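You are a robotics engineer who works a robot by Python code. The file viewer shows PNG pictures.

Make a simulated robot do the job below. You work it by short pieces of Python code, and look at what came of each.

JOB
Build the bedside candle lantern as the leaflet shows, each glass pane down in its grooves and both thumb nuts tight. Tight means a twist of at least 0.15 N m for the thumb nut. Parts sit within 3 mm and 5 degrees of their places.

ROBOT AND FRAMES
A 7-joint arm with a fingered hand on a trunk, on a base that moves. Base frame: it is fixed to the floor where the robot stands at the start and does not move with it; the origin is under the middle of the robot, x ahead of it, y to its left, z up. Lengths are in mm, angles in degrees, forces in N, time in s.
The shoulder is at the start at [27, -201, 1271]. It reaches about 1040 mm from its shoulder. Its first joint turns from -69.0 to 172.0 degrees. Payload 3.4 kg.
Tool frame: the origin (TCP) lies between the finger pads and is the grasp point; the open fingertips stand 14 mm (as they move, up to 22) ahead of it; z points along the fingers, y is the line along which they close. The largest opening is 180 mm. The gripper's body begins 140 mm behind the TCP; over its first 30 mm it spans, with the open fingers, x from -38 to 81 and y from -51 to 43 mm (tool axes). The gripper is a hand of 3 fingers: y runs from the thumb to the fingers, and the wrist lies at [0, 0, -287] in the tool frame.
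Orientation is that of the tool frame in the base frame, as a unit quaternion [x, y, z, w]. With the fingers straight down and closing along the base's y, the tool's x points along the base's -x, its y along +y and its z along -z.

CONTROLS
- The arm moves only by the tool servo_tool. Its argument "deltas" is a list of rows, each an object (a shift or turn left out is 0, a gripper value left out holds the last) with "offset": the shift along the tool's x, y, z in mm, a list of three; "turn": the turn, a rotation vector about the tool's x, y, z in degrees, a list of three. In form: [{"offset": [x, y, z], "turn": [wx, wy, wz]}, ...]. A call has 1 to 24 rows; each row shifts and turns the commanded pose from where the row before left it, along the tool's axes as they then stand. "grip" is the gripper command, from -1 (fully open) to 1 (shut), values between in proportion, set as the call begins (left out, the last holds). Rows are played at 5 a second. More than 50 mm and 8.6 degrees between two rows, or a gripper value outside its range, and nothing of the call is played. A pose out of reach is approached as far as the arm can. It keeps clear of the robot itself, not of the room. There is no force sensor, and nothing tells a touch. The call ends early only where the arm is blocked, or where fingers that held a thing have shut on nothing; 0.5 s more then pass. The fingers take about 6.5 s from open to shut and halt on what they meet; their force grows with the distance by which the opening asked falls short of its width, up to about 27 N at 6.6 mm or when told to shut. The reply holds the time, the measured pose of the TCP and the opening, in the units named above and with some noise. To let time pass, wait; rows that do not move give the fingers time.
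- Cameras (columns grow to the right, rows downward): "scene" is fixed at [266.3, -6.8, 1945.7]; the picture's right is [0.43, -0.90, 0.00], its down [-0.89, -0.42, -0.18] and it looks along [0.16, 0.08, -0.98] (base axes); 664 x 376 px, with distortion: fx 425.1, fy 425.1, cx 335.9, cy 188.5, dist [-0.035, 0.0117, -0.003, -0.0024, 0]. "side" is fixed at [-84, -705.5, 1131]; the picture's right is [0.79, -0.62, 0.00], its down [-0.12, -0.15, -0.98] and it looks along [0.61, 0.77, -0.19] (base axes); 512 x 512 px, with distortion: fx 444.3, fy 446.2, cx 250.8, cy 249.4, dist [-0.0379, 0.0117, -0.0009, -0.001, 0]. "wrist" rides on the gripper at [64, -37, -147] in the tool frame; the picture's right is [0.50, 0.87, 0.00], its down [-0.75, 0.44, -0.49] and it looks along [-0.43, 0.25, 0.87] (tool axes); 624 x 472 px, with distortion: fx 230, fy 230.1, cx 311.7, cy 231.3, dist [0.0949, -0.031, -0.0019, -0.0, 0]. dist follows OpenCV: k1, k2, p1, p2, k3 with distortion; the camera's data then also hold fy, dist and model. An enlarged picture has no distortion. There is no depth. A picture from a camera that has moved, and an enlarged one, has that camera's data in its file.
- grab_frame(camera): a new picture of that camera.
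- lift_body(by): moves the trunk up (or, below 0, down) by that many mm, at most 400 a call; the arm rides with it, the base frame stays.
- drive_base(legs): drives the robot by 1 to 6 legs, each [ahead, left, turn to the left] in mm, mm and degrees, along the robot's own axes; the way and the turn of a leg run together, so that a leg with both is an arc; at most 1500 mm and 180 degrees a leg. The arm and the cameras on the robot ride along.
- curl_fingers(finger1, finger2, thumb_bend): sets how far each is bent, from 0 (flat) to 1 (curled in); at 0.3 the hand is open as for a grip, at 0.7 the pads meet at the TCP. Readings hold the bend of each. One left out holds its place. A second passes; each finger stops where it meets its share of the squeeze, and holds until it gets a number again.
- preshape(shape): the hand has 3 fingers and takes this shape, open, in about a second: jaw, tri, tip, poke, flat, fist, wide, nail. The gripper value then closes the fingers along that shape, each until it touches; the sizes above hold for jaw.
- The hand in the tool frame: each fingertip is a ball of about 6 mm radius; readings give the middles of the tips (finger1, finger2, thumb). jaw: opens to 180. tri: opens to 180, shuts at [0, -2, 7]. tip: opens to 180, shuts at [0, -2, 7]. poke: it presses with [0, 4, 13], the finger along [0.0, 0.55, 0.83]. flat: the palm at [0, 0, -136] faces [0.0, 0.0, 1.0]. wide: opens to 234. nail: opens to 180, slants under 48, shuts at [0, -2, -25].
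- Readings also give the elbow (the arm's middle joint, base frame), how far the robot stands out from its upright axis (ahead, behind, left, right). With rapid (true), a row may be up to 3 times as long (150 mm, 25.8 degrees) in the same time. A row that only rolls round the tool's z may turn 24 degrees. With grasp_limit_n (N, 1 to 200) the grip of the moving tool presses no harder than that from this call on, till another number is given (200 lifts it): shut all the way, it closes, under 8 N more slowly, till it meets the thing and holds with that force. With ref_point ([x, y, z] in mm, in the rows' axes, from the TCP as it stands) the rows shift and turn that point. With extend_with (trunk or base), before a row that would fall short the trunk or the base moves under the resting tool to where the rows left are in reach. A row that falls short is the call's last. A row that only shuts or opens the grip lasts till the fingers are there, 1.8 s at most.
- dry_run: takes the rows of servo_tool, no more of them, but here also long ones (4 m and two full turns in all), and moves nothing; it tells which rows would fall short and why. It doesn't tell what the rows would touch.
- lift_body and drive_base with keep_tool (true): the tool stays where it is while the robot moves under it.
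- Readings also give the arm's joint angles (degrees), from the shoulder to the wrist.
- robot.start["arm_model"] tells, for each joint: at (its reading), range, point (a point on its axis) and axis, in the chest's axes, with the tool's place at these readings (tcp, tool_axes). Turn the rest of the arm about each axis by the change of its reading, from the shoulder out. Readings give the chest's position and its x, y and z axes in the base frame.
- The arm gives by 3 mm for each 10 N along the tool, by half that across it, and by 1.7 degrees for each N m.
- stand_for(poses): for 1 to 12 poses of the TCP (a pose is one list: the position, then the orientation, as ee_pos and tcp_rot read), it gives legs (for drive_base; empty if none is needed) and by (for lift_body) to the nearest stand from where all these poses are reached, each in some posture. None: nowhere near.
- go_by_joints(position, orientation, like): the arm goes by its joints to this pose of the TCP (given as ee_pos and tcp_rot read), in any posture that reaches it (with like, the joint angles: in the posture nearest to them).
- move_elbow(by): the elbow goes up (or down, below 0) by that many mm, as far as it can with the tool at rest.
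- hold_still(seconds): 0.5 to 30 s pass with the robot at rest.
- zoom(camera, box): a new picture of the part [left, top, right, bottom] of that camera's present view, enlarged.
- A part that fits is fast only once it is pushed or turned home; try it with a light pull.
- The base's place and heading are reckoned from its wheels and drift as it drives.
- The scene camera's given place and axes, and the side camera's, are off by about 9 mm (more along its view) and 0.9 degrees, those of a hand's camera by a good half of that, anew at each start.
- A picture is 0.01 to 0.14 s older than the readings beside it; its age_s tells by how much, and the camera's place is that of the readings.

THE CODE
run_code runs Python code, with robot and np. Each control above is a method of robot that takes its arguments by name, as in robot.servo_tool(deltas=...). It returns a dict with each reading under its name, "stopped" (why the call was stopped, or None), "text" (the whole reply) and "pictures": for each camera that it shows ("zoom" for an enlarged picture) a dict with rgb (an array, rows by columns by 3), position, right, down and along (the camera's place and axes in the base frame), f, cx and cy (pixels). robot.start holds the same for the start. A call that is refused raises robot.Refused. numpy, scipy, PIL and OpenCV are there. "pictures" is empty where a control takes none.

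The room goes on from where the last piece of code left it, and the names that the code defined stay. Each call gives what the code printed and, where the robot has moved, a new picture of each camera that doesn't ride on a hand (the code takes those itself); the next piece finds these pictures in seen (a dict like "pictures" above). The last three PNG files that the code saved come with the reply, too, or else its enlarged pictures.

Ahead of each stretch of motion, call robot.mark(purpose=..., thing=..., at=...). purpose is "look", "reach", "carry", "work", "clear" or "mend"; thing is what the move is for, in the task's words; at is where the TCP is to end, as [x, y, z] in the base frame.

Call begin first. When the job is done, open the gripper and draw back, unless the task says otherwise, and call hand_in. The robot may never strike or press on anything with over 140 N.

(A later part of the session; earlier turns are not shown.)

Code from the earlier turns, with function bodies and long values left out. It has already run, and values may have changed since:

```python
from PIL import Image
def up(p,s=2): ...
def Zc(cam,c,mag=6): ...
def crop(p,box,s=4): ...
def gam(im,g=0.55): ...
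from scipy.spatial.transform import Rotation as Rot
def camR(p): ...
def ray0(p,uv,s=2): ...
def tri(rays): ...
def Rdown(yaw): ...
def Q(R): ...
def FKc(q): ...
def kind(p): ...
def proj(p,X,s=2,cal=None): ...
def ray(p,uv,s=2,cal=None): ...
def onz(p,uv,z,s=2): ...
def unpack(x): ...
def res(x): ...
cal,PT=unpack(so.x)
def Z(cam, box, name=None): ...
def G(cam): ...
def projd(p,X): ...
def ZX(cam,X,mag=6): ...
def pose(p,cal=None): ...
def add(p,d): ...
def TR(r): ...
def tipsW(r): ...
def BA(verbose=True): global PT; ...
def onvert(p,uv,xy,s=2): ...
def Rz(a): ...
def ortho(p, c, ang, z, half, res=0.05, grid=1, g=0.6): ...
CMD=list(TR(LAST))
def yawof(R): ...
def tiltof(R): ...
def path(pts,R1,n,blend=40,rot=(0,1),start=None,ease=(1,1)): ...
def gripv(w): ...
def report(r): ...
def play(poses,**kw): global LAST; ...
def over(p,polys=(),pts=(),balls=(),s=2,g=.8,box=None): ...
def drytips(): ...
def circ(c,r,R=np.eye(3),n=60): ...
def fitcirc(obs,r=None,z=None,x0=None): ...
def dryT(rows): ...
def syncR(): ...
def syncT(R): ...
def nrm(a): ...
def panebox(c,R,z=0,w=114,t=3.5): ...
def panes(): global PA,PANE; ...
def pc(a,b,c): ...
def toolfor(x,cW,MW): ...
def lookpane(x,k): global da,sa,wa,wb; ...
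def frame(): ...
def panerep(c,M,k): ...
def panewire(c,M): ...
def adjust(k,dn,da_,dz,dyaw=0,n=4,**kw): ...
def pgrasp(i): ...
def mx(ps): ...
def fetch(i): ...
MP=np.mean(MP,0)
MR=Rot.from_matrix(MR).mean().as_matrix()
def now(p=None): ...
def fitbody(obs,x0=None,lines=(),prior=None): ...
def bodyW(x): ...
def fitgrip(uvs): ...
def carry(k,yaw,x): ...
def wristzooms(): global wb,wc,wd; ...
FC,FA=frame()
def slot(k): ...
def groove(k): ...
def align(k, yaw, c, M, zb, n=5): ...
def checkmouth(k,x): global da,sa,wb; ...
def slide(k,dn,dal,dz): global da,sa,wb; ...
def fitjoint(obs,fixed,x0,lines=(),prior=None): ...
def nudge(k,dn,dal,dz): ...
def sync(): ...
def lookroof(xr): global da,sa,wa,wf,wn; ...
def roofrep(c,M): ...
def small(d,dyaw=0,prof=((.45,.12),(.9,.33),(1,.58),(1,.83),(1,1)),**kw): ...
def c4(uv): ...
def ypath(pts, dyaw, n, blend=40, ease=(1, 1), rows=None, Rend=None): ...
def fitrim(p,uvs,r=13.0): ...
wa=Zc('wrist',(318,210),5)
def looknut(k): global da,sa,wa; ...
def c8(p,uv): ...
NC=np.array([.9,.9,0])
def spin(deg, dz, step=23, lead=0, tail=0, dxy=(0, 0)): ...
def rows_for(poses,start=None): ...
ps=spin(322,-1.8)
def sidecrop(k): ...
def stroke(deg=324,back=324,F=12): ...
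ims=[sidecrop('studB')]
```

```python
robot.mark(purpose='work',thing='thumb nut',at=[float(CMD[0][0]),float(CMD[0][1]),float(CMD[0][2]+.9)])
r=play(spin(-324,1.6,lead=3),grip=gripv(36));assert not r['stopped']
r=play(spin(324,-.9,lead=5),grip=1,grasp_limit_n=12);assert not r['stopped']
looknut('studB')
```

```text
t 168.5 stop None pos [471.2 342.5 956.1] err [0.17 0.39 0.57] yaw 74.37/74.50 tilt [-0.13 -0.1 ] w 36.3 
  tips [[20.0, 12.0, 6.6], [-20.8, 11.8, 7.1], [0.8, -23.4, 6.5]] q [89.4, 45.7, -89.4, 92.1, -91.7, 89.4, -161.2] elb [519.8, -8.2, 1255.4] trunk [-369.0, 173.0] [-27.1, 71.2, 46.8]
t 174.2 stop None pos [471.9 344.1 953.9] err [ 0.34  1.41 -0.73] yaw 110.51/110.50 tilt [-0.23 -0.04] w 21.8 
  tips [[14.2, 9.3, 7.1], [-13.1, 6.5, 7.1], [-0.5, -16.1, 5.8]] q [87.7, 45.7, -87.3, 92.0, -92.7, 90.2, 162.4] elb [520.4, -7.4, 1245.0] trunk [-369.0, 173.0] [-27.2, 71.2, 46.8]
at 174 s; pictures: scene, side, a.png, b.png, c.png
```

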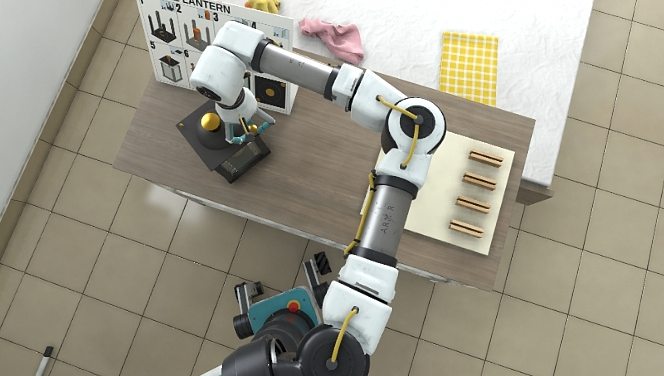

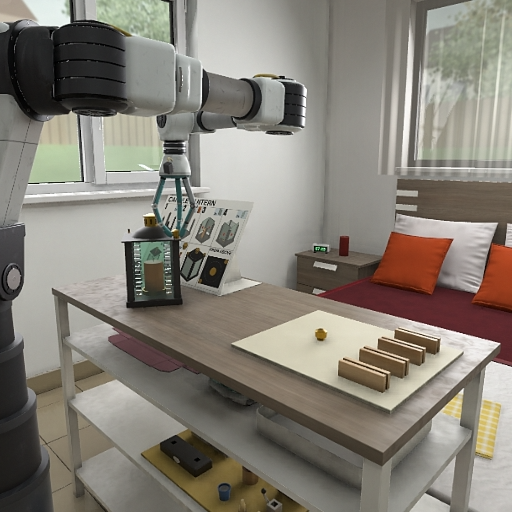

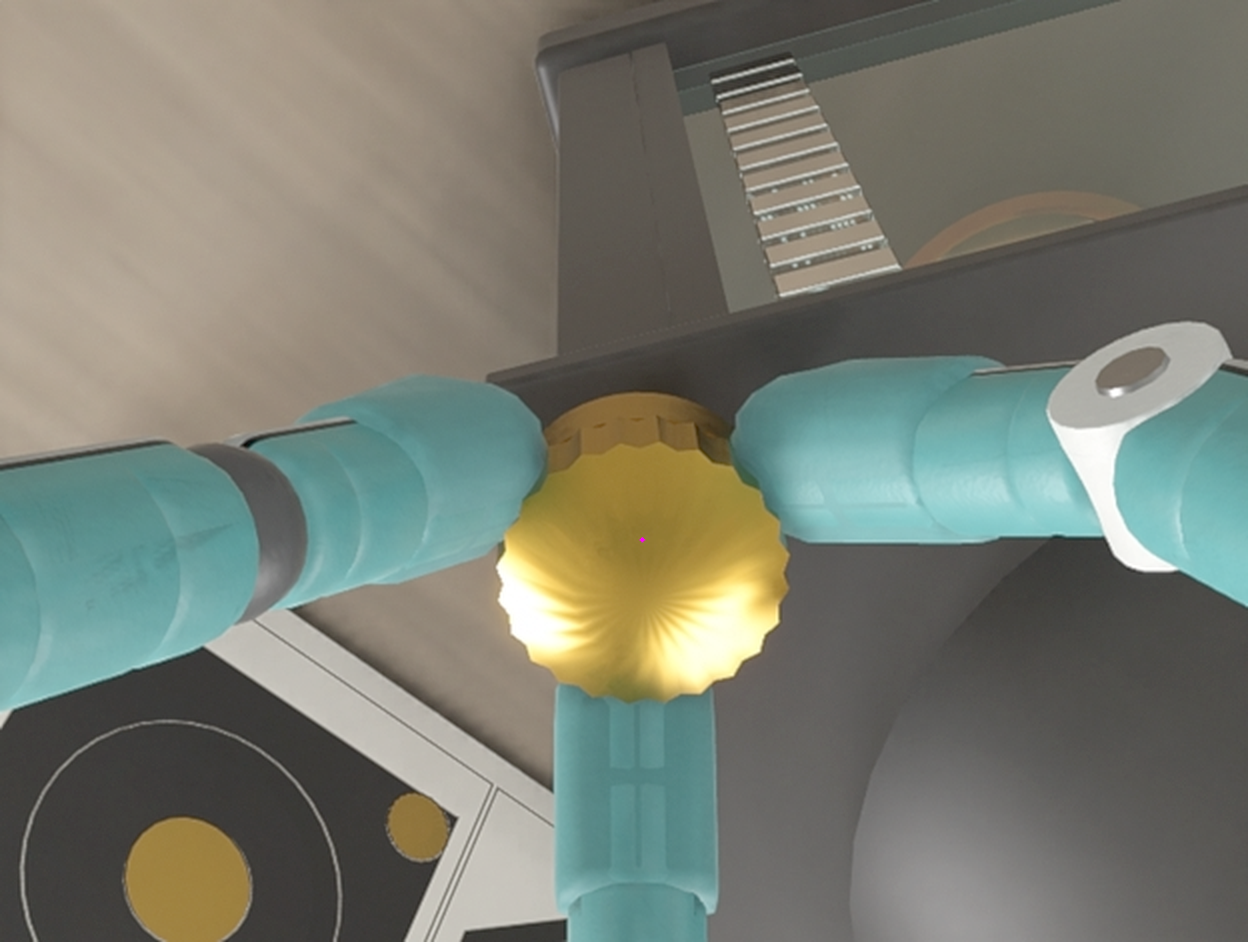

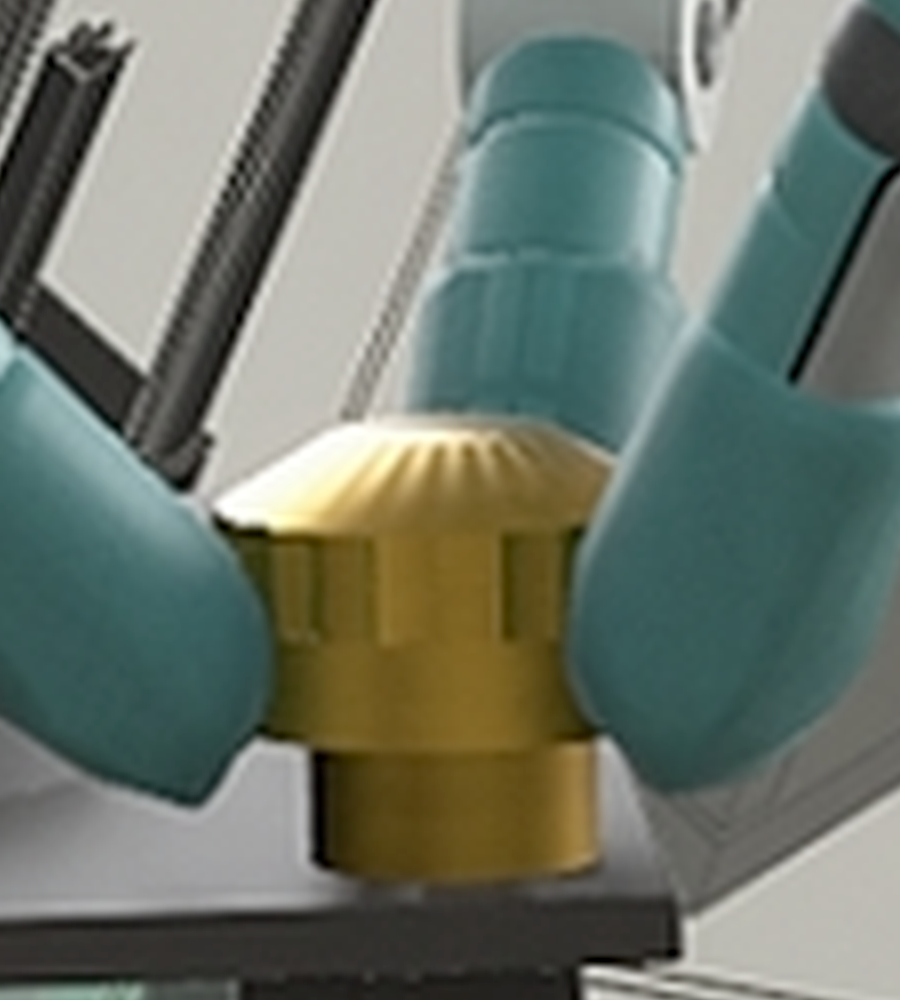

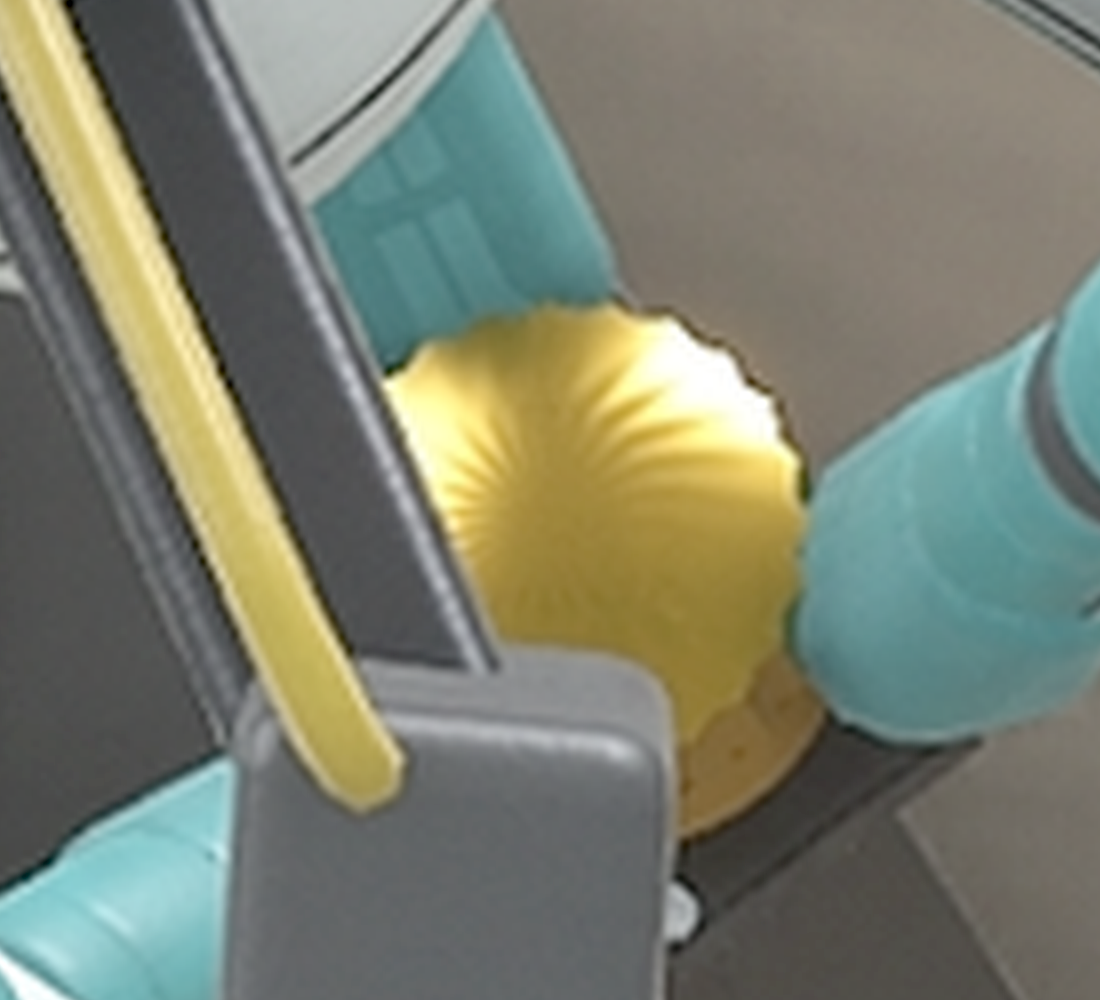

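```python
print(MR,MP)
ys=[]
for i in range(10):
    T,R=now();ys.append(yawof(R))
print(np.round(ys,2),np.mean(ys),np.std(ys),yawof(CMD[1]))
print({k:(v if k!='rgb' else v.shape) for k,v in wa.items()})
```

```text
[[ 0.5   0.87  0.  ]
 [-0.75  0.44 -0.49]
 [-0.43  0.25  0.87]] [  64.36  -36.14 -147.94]
[110.55 110.55 110.55 110.55 110.55 110.55 110.55 110.55 110.55 110.55] 110.54649148493927 0.0 110.49999999999997
{'position': array([ 424.6,  287.1, 1102.2]), 'right': array([-0.77,  0.64,  0.  ]), 'down': array([0.55, 0.67, 0.49]), 'along': array([ 0.31,  0.38, -0.87]), 'f': 928.5, 'cx': 287.3, 'cy': 339.4, 'age_s': 0.103, 'rgb': (471, 624, 3), 'cam': 'wrist', 'view': 'v54', '_R': array([[-0.77,  0.64,  0.  ],
       [ 0.55,  0.67,  0.49],
       [ 0.31,  0.38, -0.87]])}
at 174 s; pictures: none, as the robot has not moved
```

```python
import cv2
from PIL import Image
from scipy import ndimage as ndi
def topview(p,zt,c=(0,0),half=18,res=.05):
    # the wrist picture laid on the tool plane z=zt
    g=np.arange(-half,half,res);X,Y=np.meshgrid(g+c[0],g+c[1]);P=np.stack([X,Y,np.full_like(X,zt)],-1)
    Q=(P-MP)@MR.T;u=Q[...,0]/Q[...,2]*p['f']+p['cx'];v=Q[...,1]/Q[...,2]*p['f']+p['cy']
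    return cv2.remap(p['rgb'],u.astype('f4'),v.astype('f4'),cv2.INTER_CUBIC),g
def knurl(p,zt=1.0,save=None):
    im,g=topview(p,zt);f=cv2.GaussianBlur(im.astype('f4'),(0,0),1.5)
    yel=(f[...,0]-f[...,2]>55)|(f.min(-1)>235)
    lab,n=ndi.label(yel);m=ndi.binary_fill_holes(lab==lab[len(g)//2,len(g)//2])
    ct=max(cv2.findContours(m.astype('u1'),cv2.RETR_EXTERNAL,cv2.CHAIN_APPROX_NONE)[0],key=len)[:,0,:]
    P=g[ct];c=P.mean(0)
    for it in range(3):
        a=np.degrees(np.arctan2(*(P-c).T[::-1]))%360;sel=(np.abs(a-150)<85)
        A=np.c_[2*P[sel],np.ones(sel.sum())];s=np.linalg.lstsq(A,(P[sel]**2).sum(1),rcond=None)[0];c=s[:2];r0=np.sqrt(s[2]+c@c)
    a=np.arctan2(*(P-c).T[::-1])[sel];r=np.linalg.norm(P-c,axis=1)[sel]-r0
    z=(r*np.exp(1j*24*a)).mean()*2
    if save:
        o=im.copy();o[ct[sel,1],ct[sel,0]]=(255,0,255);Image.fromarray(o).save(save)
    return dict(phase=round(np.degrees(np.angle(z))/24%15,2),amp=round(abs(z),3),c=c.round(2),r=round(r0,2))
print(knurl(wa,save='a.png'))
for i in range(2): print(knurl(Zc('wrist',(318,205),4)))
```

```text
{'phase': np.float64(12.19), 'amp': np.float64(0.215), 'c': array([0.89, 7.9 ]), 'r': np.float64(9.86)}
{'phase': np.float64(11.61), 'amp': np.float64(0.175), 'c': array([1.04, 7.87]), 'r': np.float64(9.92)}
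{'phase': np.float64(12.02), 'amp': np.float64(0.22), 'c': array([0.93, 7.87]), 'r': np.float64(9.89)}
at 174 s; pictures: a.png
```

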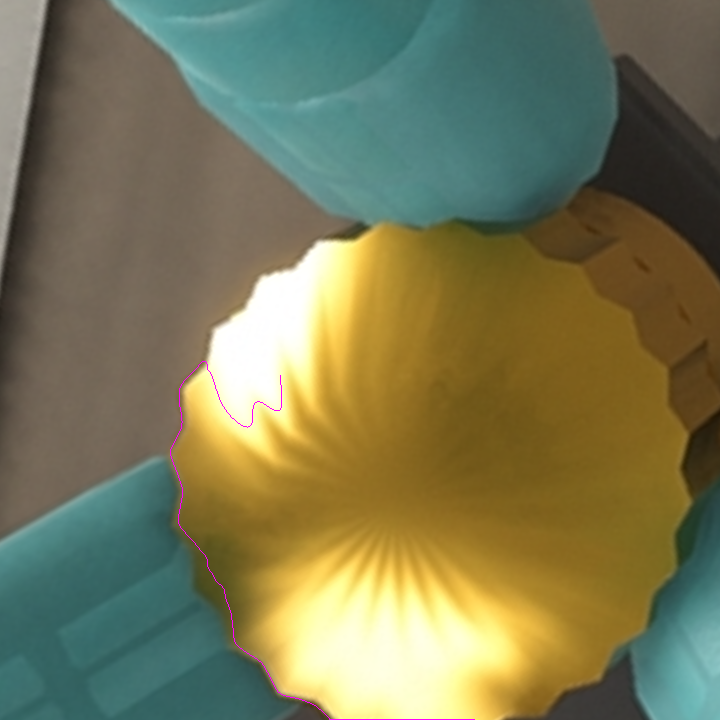

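```python
def topview(p,zt,c=(0,0),half=18,res=.05):
    g=np.arange(-half,half,res);X,Y=np.meshgrid(g+c[0],g+c[1]);P=np.stack([X,Y,np.full_like(X,zt)],-1)
    T,R=now(p);uv=proj(p,P@R.T+T,1).astype('f4')
    return cv2.remap(p['rgb'],uv[...,0],uv[...,1],cv2.INTER_CUBIC),g
def knurl(p,zt=1.0,save=None):
    im,g=topview(p,zt);f=cv2.GaussianBlur(im.astype('f4'),(0,0),1.5);c=np.array([.5,.5])
    a=np.radians(np.arange(0,360,.5));D=np.c_[np.cos(a),np.sin(a)];sel=np.abs(np.degrees(a)-150)<100;r0=12.7
    for w in (3,1.5,.8,.8):
        rr=r0+np.arange(-w,w,.025);Q=(c+D[:,None]*rr[None,:,None]-g[0])/.05
        pol=cv2.remap(f,Q[...,0].astype('f4'),Q[...,1].astype('f4'),cv2.INTER_LINEAR)
        e=np.linalg.norm(ndi.gaussian_filter1d(pol,3,axis=1,order=1),axis=-1);r=rr[e.argmax(1)];P=c+D*r[:,None]
        ok=sel.copy()
        for it in range(4):
            A=np.c_[2*P[ok],np.ones(ok.sum())];s=np.linalg.lstsq(A,(P[ok]**2).sum(1),rcond=None)[0];c=s[:2];r0=np.sqrt(s[2]+c@c)
            res=np.linalg.norm(P-c,axis=1)-r0;ok=sel&(np.abs(res)<max(.45,1.5*np.median(np.abs(res[sel]))))
    aa=np.arctan2(*(P-c).T[::-1]);z=(res*np.exp(1j*24*aa))[ok].mean()*2
    if save:
        o=im.copy();U=np.clip(((P-g[0])/.05).round().astype(int),0,len(g)-1);o[U[ok,1],U[ok,0]]=(255,0,255);Image.fromarray(o).save(save)
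    return dict(phase=float(round(np.degrees(np.angle(z))/24%15,2)),amp=float(round(abs(z),3)),c=c.round(2),r=float(round(r0,2)),n=int(ok.sum()))
print(knurl(wa,save='a.png'))
for i in range(2): print(knurl(Zc('wrist',(318,205),4)))
```

```text
{'phase': 5.21, 'amp': 0.244, 'c': array([0.36, 0.83]), 'r': 12.74, 'n': 399}
{'phase': 5.2, 'amp': 0.245, 'c': array([0.36, 0.83]), 'r': 12.74, 'n': 399}
{'phase': 5.21, 'amp': 0.245, 'c': array([0.36, 0.83]), 'r': 12.73, 'n': 399}
at 174 s; pictures: a.png
```

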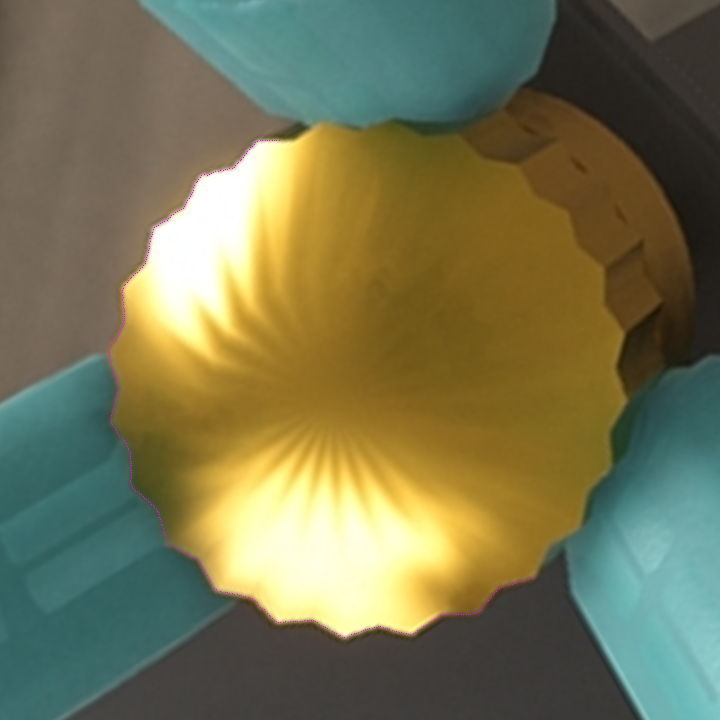

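```python
def basepic(): return ZX('side',np.array([FC[0],FC[1],800.]),6)
BREF=basepic()
def baseshift(save=None):
    p=basepic();a=cv2.cvtColor(BREF['rgb'],cv2.COLOR_RGB2GRAY).astype('f4');b=cv2.cvtColor(p['rgb'],cv2.COLOR_RGB2GRAY).astype('f4')
    out=[];W=a.shape[1]
    for sl in (np.s_[:,:W//2],np.s_[:,W//2:]):
        M=np.eye(2,3,dtype='f4');_,M=cv2.findTransformECC(a[sl].copy(),b[sl].copy(),M,cv2.MOTION_TRANSLATION,(3,60,1e-5),None,5);out.append(M[:,2]/2.15)
    if save: Image.fromarray(np.hstack([BREF['rgb'],p['rgb']])).save(save)
    return np.round(out,2)
LOG=[]
def probe(tag=''):
    p=Zc('wrist',(318,205),4);k=knurl(p);T,R=now(p);lag=(yawof(R)-yawof(CMD[1])+180)%360-180;bs=baseshift()
    LOG.append(dict(tag=tag,p=p,full=Zc('wrist',(312,236),1.5),k=k,lag=lag,bs=bs,cmd=(CMD[0].copy(),CMD[1].copy())))
    print('   >>',tag,k,'lag %.2f'%lag,'lantern',bs.ravel());return k['phase'],lag,np.abs(bs).max()
r=play(spin(-300,0,lead=3),grip=gripv(36));assert not r['stopped']
probe('open')
r=play(spin(120,-.3,lead=5),grip=1,grasp_limit_n=15);assert not r['stopped']
ph0,lag,bs=probe('120');tot=120
while tot<290 and bs<.7 and abs(lag)<.35:
    r=play(spin(20,-.055));tot+=20
    ph,lag,bs=probe(str(tot));d=(ph-ph0+7.5)%15-7.5;ph0=ph
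    if abs(d)>1.2 or r['stopped']: break
looknut('studB')
```

```text
t 179.3 stop None pos [471.4 341.  953.8] err [ 0.87 -0.95 -0.83] yaw 50.38/50.50 tilt [-0.15 -0.07] w 34.4 
  tips [[20.6, 11.7, 8.1], [-21.2, 12.7, 7.1], [0.3, -24.0, 7.4]] q [89.5, 45.9, -89.6, 92.4, -91.7, 89.0, -137.2] elb [521.0, -10.0, 1251.4] trunk [-369.0, 173.0] [-27.1, 71.2, 46.8]
   >> open {'phase': 5.1, 'amp': 0.225, 'c': array([0.93, 1.57]), 'r': 12.74, 'n': 371} lag -0.13 lantern [-0.  0. -0. -0.]
t 183.2 stop None pos [468.3 344.7 953.1] err [-0.95  0.95 -1.23] yaw 290.51/290.50 tilt [-0.02  0.11] w 18.7 
  tips [[14.3, 8.4, 6.5], [-13.3, 6.9, 7.0], [0.2, -14.2, 7.4]] q [89.3, 45.6, -89.6, 92.4, -91.8, 88.8, -16.9] elb [517.2, -9.4, 1253.3] trunk [-369.0, 173.0] [-27.2, 71.2, 46.8]
   >> 120 {'phase': 5.37, 'amp': 0.238, 'c': array([0.38, 1.81]), 'r': 12.78, 'n': 399} lag -0.10 lantern [ 0.01 -0.    0.   -0.01]
t 184.2 stop None pos [468.5 345.  953.1] err [-1.    0.89 -1.18] yaw 270.34/270.50 tilt [-0.23  0.23] w 18.8 
  tips [[15.3, 7.9, 6.0], [-11.7, 7.2, 6.5], [0.2, -14.2, 7.4]] q [88.9, 45.7, -89.0, 92.4, -92.0, 89.0, 3.1] elb [518.7, -8.8, 1252.3] trunk [-369.0, 173.0] [-27.2, 71.2, 46.8]
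   >> 140 {'phase': 3.7, 'amp': 0.23, 'c': array([0.56, 1.62]), 'r': 12.76, 'n': 399} lag -0.14 lantern [0.01 0.01 0.01 0.01]
at 184 s; pictures: scene, side, a.png, b.png, c.png
```

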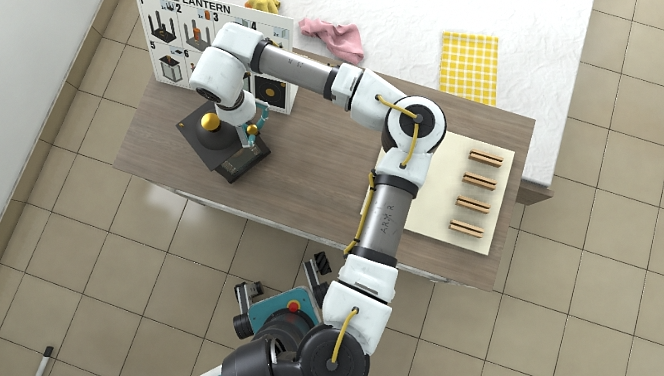

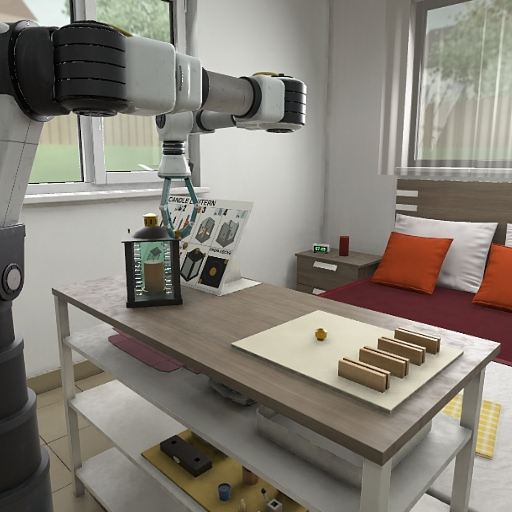

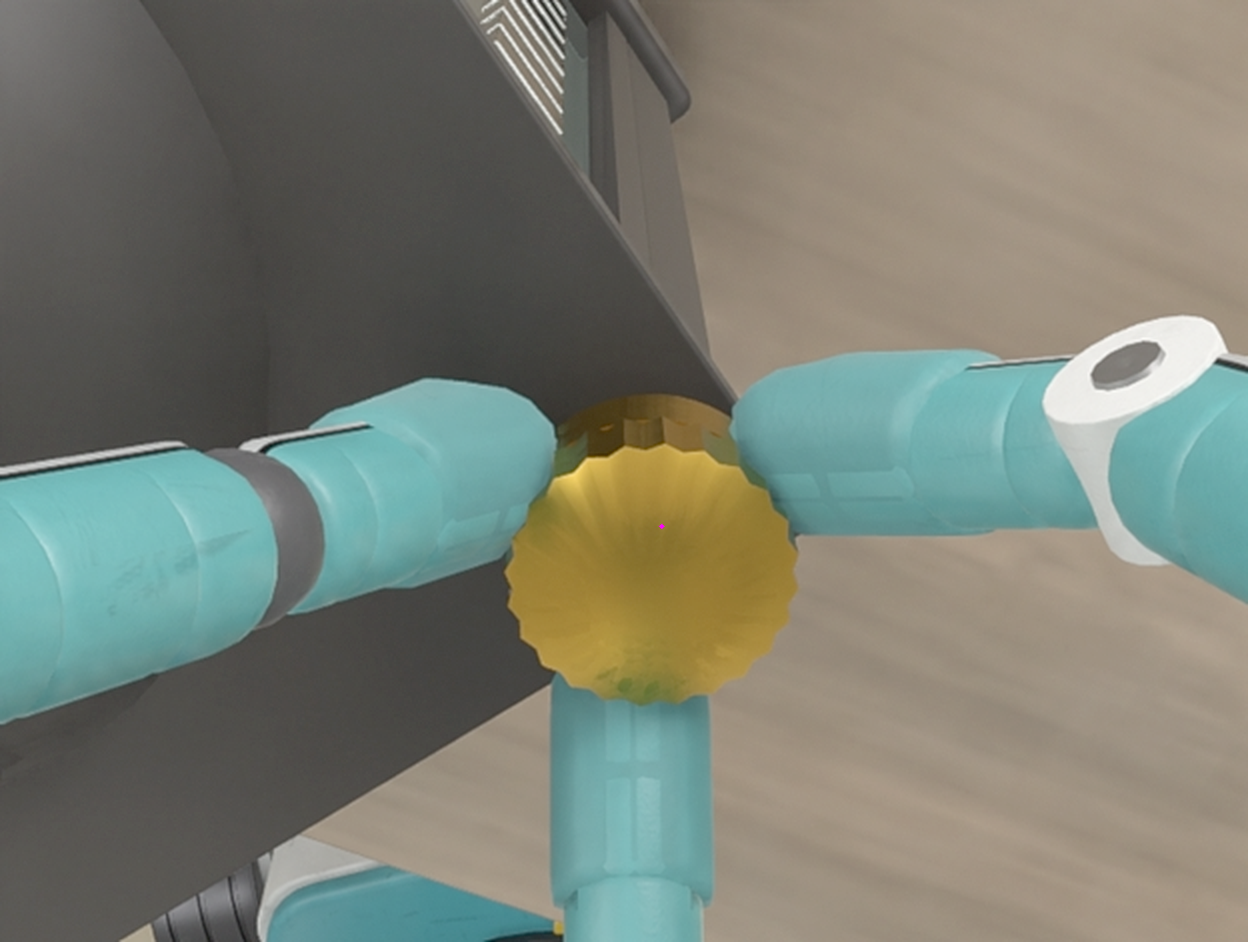

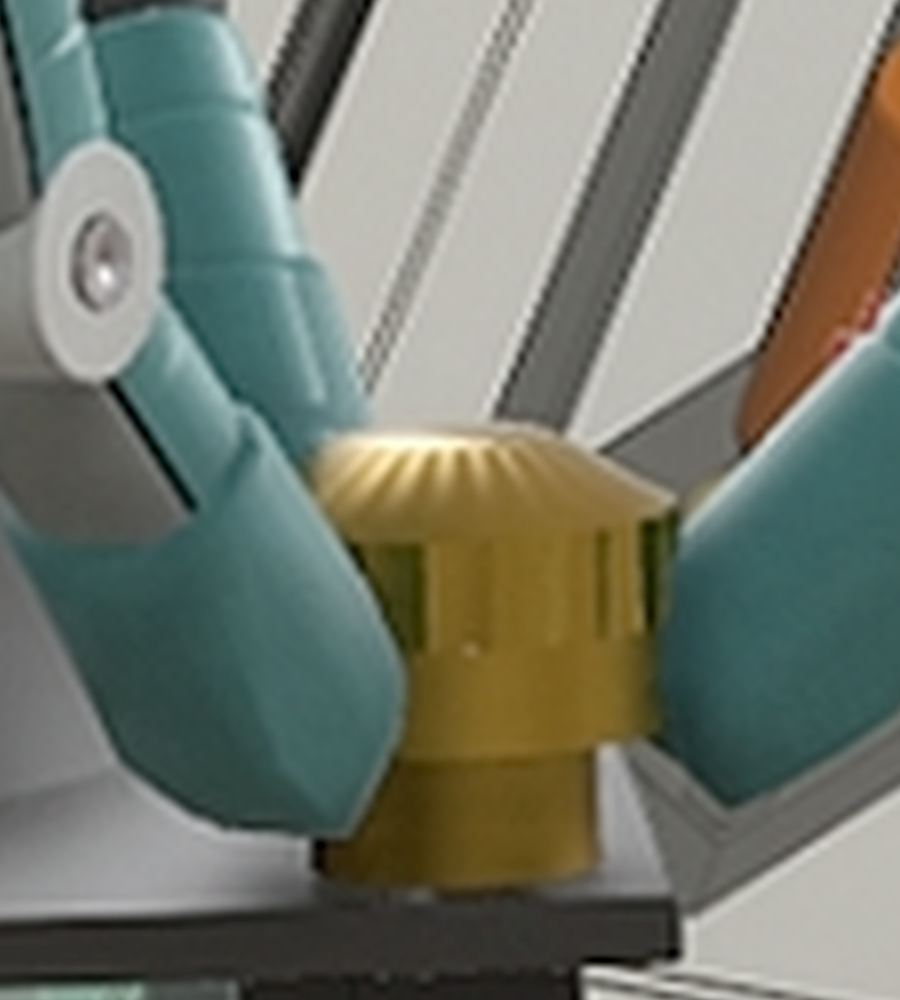

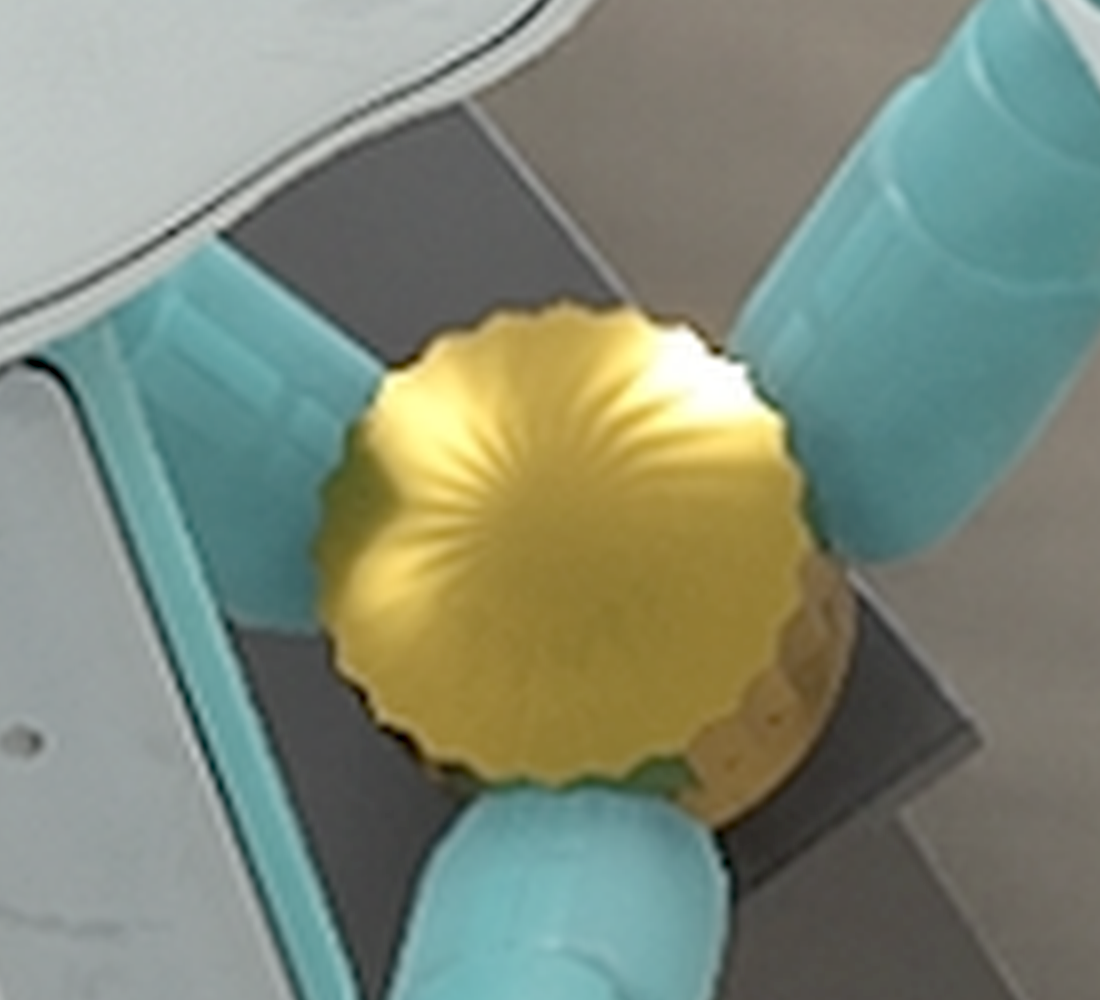

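```python
r=play(spin(12,-.03));tot+=12
ph,lag,bs=probe(str(tot))
Image.fromarray(np.hstack([LOG[-2]['full']['rgb'],LOG[-1]['full']['rgb']])).save('a.png')
Image.fromarray(np.hstack([topview(l['p'],1,half=24,res=.1)[0] for l in LOG[-3:]])).save('b.png')
```

```text
t 185.2 stop None pos [470.1 345.2 952. ] err [ 0.4   0.92 -2.25] yaw 258.41/258.50 tilt [-0.33  0.15] w 18.8 
  tips [[13.8, 8.9, 6.7], [-12.2, 6.9, 7.5], [0.2, -14.2, 7.4]] q [88.6, 45.7, -88.6, 92.2, -92.1, 89.2, 14.9] elb [520.7, -9.2, 1245.6] trunk [-369.0, 173.0] [-27.2, 71.2, 46.8]
   >> 152 {'phase': 5.12, 'amp': 0.242, 'c': array([0.28, 1.9 ]), 'r': 12.78, 'n': 399} lag -0.10 lantern [0.   0.   0.01 0.  ]
at 185 s; pictures: scene, side, a.png, b.png
```

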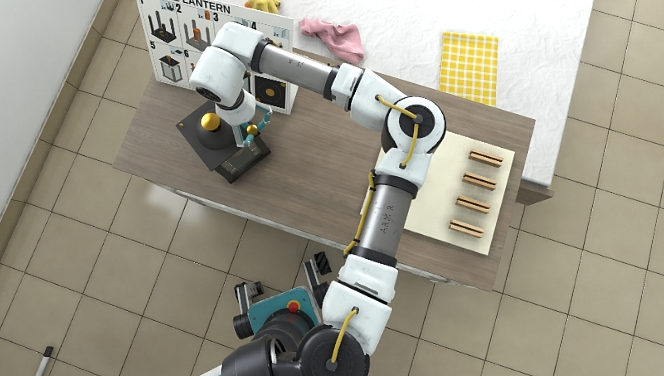

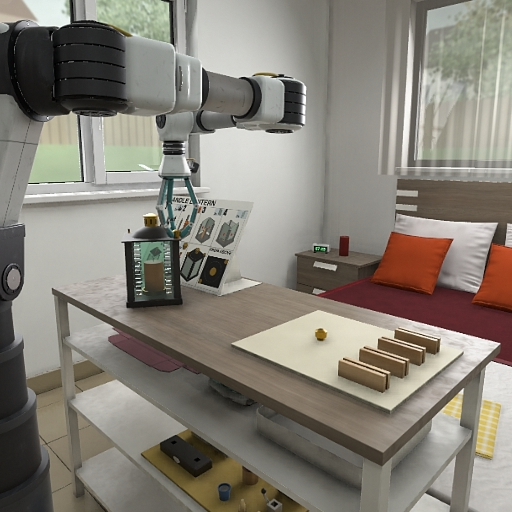

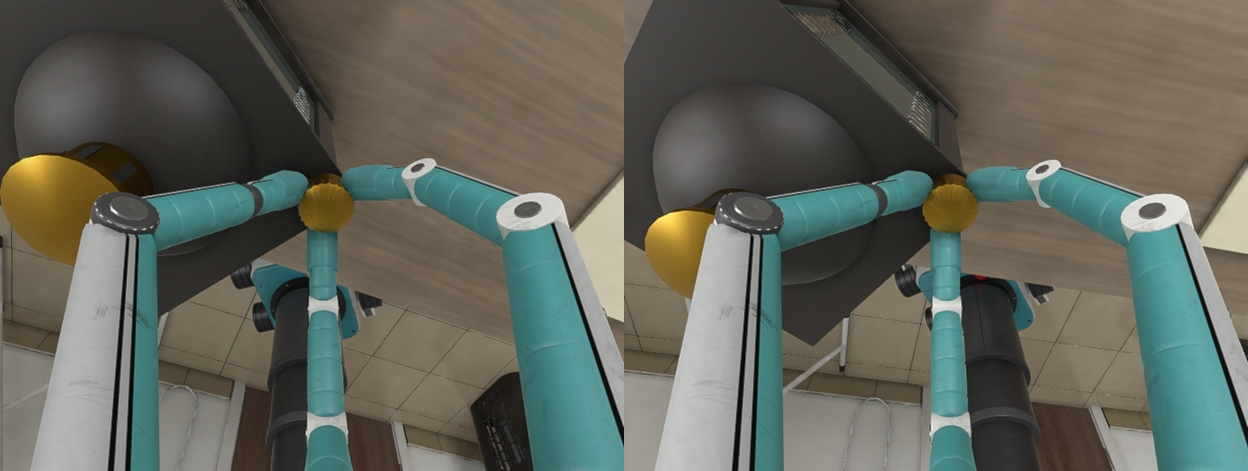

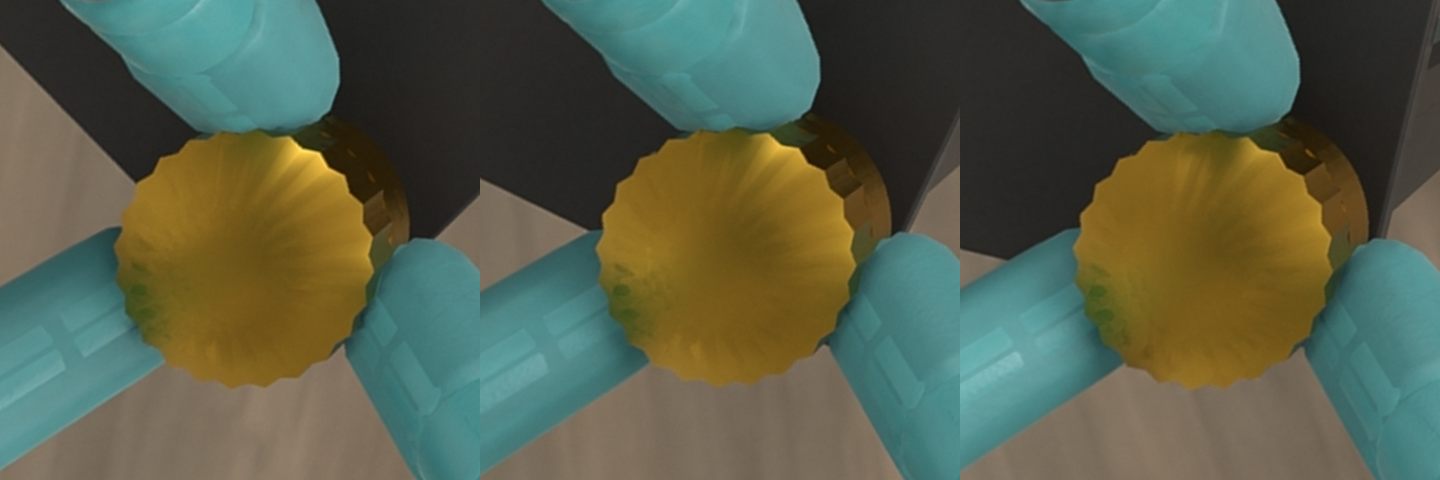

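```python
ph0=ph
while tot<280:
    r=play(spin(22,-.03));tot+=22
    ph,lag,bs=probe(str(tot));d=(ph-ph0+7.5)%15-7.5;ph0=ph
    if abs(d)>2.5 or r['stopped'] or bs>.5 or lag>.2: break
looknut('studB')
Image.fromarray(np.hstack([topview(l['p'],1,half=24,res=.1)[0] for l in LOG[-3:]])).save('c.png')
```

```text
t 186.2 stop None pos [470.5 345.5 952. ] err [ 0.35  1.03 -2.22] yaw 236.65/236.50 tilt [-0.33  0.1 ] w 18.8 
  tips [[14.8, 8.6, 6.6], [-12.2, 6.9, 7.5], [0.2, -14.2, 7.4]] q [88.2, 45.5, -88.1, 92.0, -92.4, 89.7, 36.7] elb [519.6, -7.0, 1246.1] trunk [-369.0, 173.0] [-27.1, 71.2, 46.8]
   >> 174 {'phase': 3.46, 'amp': 0.237, 'c': array([0.54, 1.93]), 'r': 12.76, 'n': 399} lag -0.01 lantern [0.01 0.01 0.01 0.  ]
t 187.2 stop None pos [471.  346.5 952.1] err [ 0.36  2.03 -2.09] yaw 214.56/214.50 tilt [-0.3   0.16] w 19.0 
  tips [[15.2, 7.0, 7.5], [-12.2, 8.1, 7.5], [0.2, -14.2, 7.4]] q [88.3, 45.5, -88.3, 91.9, -92.2, 89.4, 58.5] elb [519.6, -7.0, 1246.1] trunk [-369.0, 173.0] [-27.1, 71.2, 46.8]
   >> 196 {'phase': 13.87, 'amp': 0.25, 'c': array([1.15, 1.93]), 'r': 12.75, 'n': 399} lag 0.11 lantern [0.01 0.01 0.01 0.  ]
at 187 s; pictures: scene, side, a.png, b.png, c.png
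```

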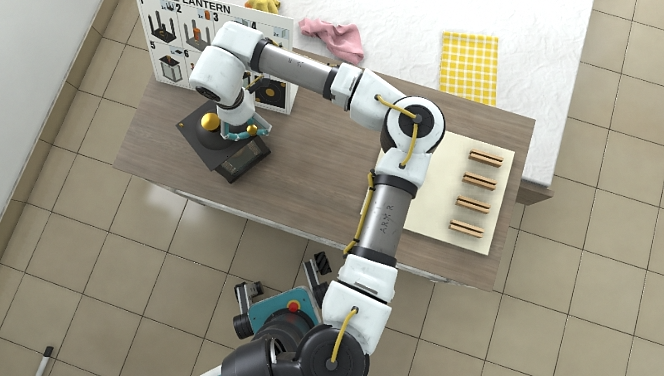

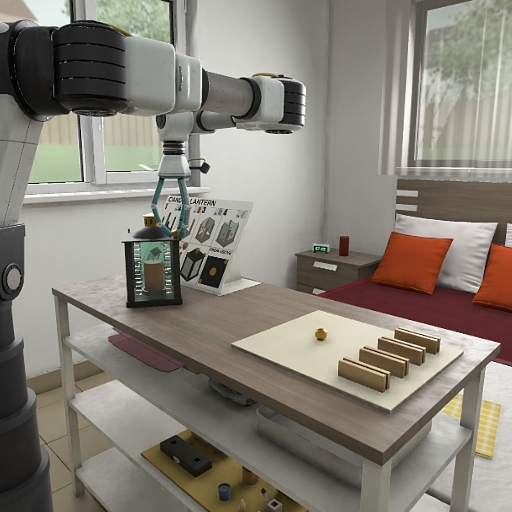

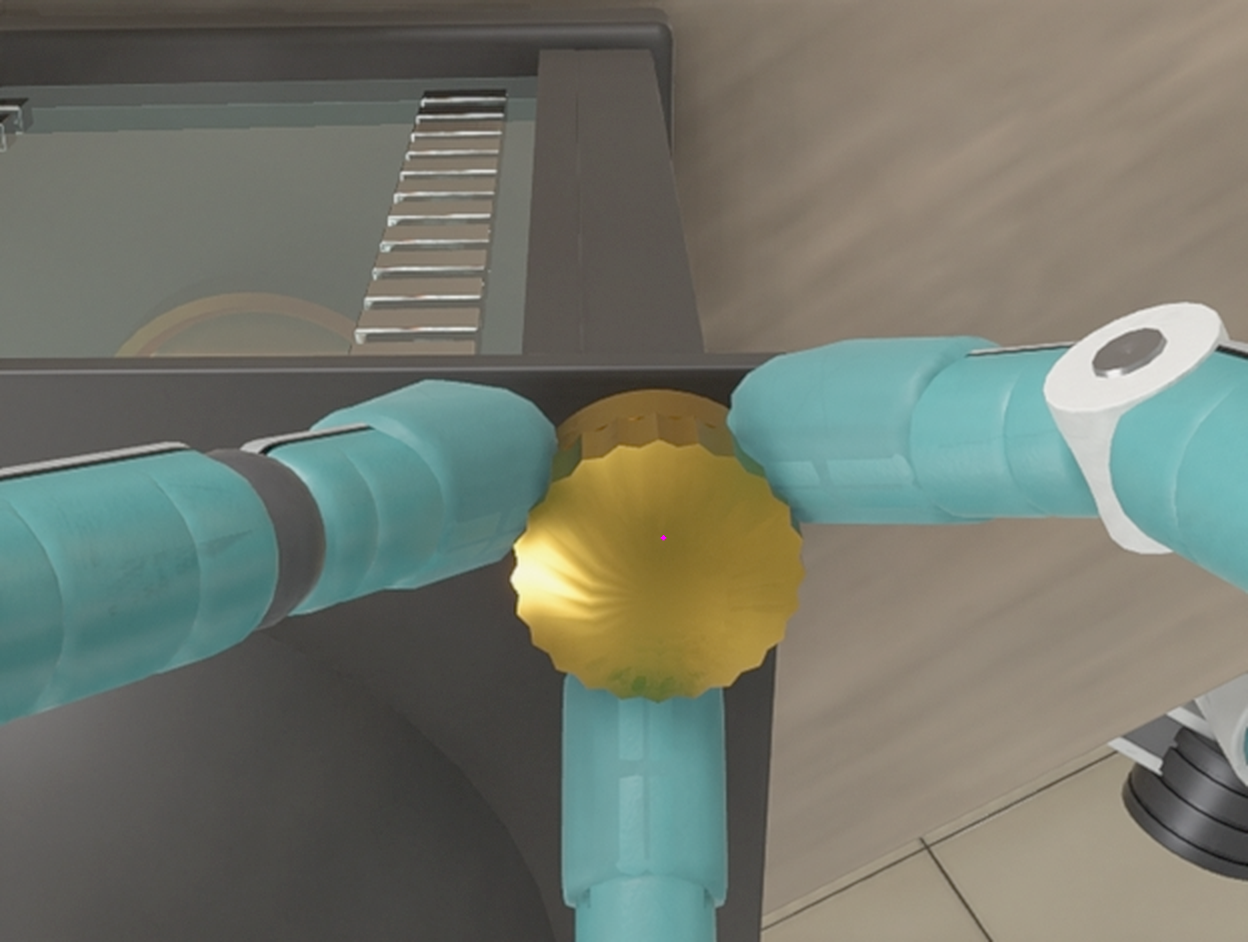

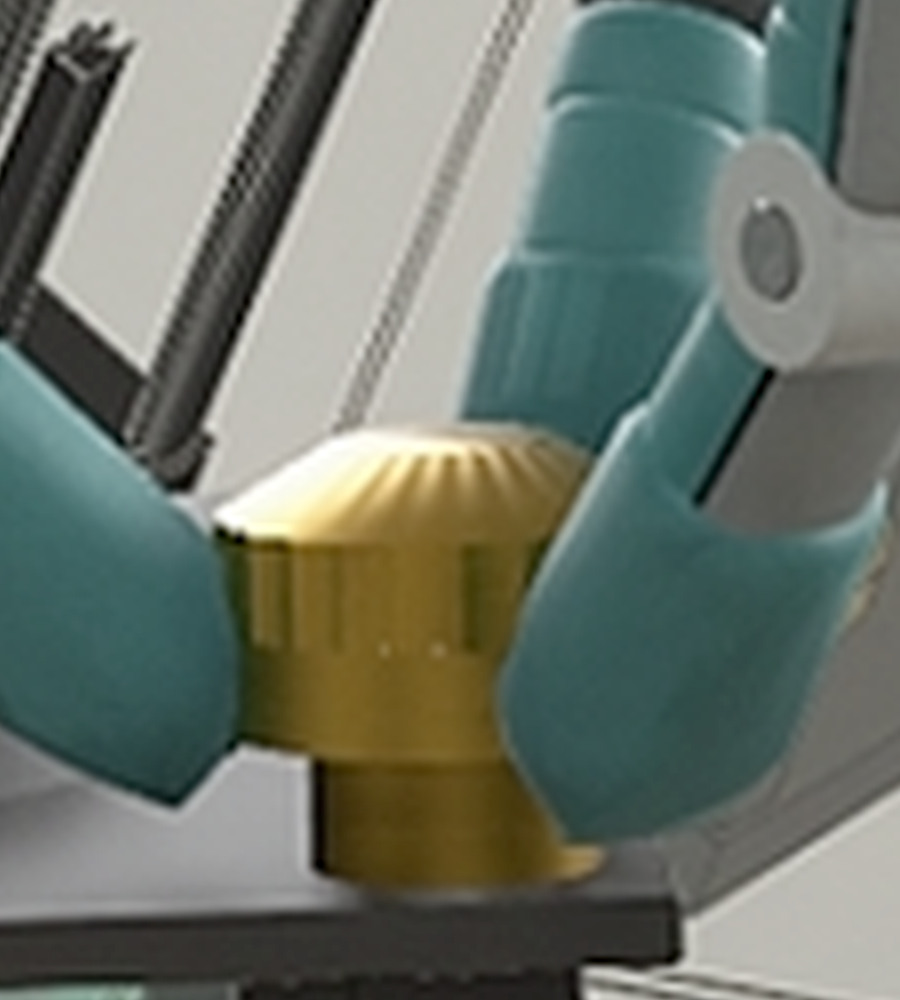

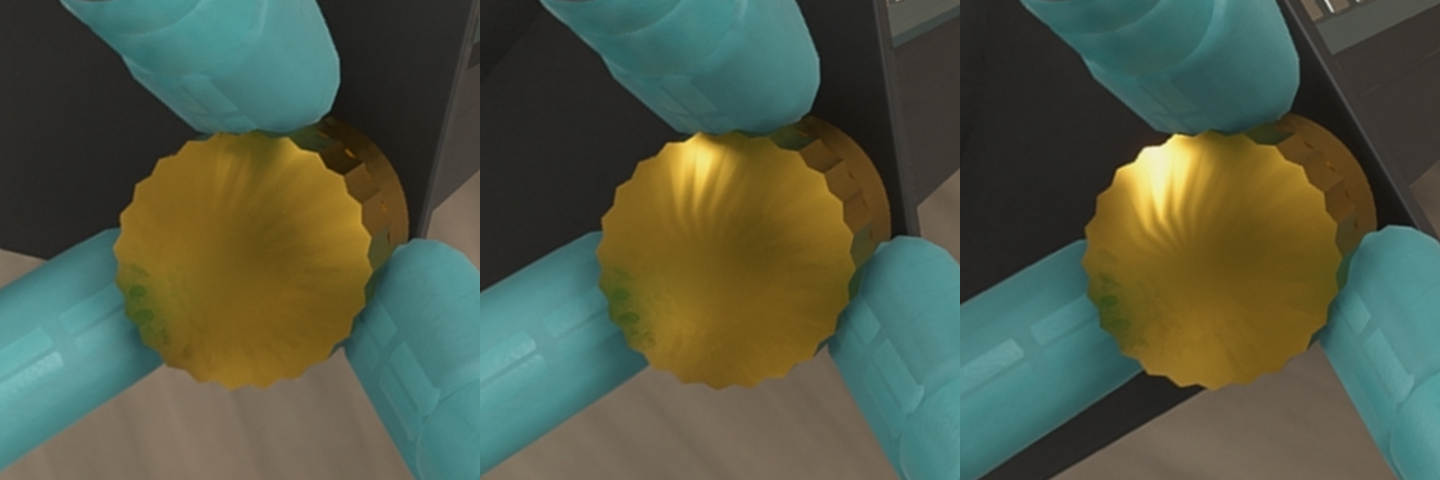

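```python
for i in range(2):
    r=play(spin(13,0));tot+=13
    ph,lag,bs=probe(str(tot));d=(ph0-ph+1)%15-1;ph0=ph;print('nut lagged',round(d,2))
    if d>10 or r['stopped'] or bs>.5 or lag>.4: break
Image.fromarray(np.hstack([topview(l['p'],1,half=24,res=.1)[0] for l in LOG[-3:]])).save('c.png')
```

```text
t 188.3 stop None pos [471.3 346.3 952.2] err [ 0.39  1.91 -1.99] yaw 201.76/201.50 tilt [-0.19  0.13] w 17.9 
  tips [[14.9, 8.1, 6.8], [-12.2, 8.1, 7.5], [0.2, -14.2, 7.4]] q [88.1, 45.6, -87.9, 92.1, -92.5, 89.6, 71.5] elb [521.4, -8.5, 1244.5] trunk [-369.0, 173.0] [-27.1, 71.2, 46.8]
   >> 209 {'phase': 13.53, 'amp': 0.243, 'c': array([1.19, 1.59]), 'r': 12.79, 'n': 399} lag 0.09 lantern [0.02 0.01 0.01 0.01]
nut lagged 0.34
t 189.4 stop None pos [470.9 344.5 952.3] err [-0.26  0.26 -1.89] yaw 188.28/188.50 tilt [-0.17  0.15] w 17.6 
  tips [[15.3, 7.0, 6.7], [-12.8, 9.1, 7.2], [0.5, -15.0, 6.6]] q [87.8, 45.7, -87.5, 92.2, -92.8, 89.9, 84.8] elb [516.4, -6.3, 1245.0] trunk [-369.0, 173.0] [-27.1, 71.1, 46.8]
   >> 222 {'phase': 7.7, 'amp': 0.249, 'c': array([0.04, 1.71]), 'r': 12.83, 'n': 396} lag -0.19 lantern [0.01 0.02 0.01 0.01]
nut lagged 5.83
at 189 s; pictures: scene, side, c.png
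```

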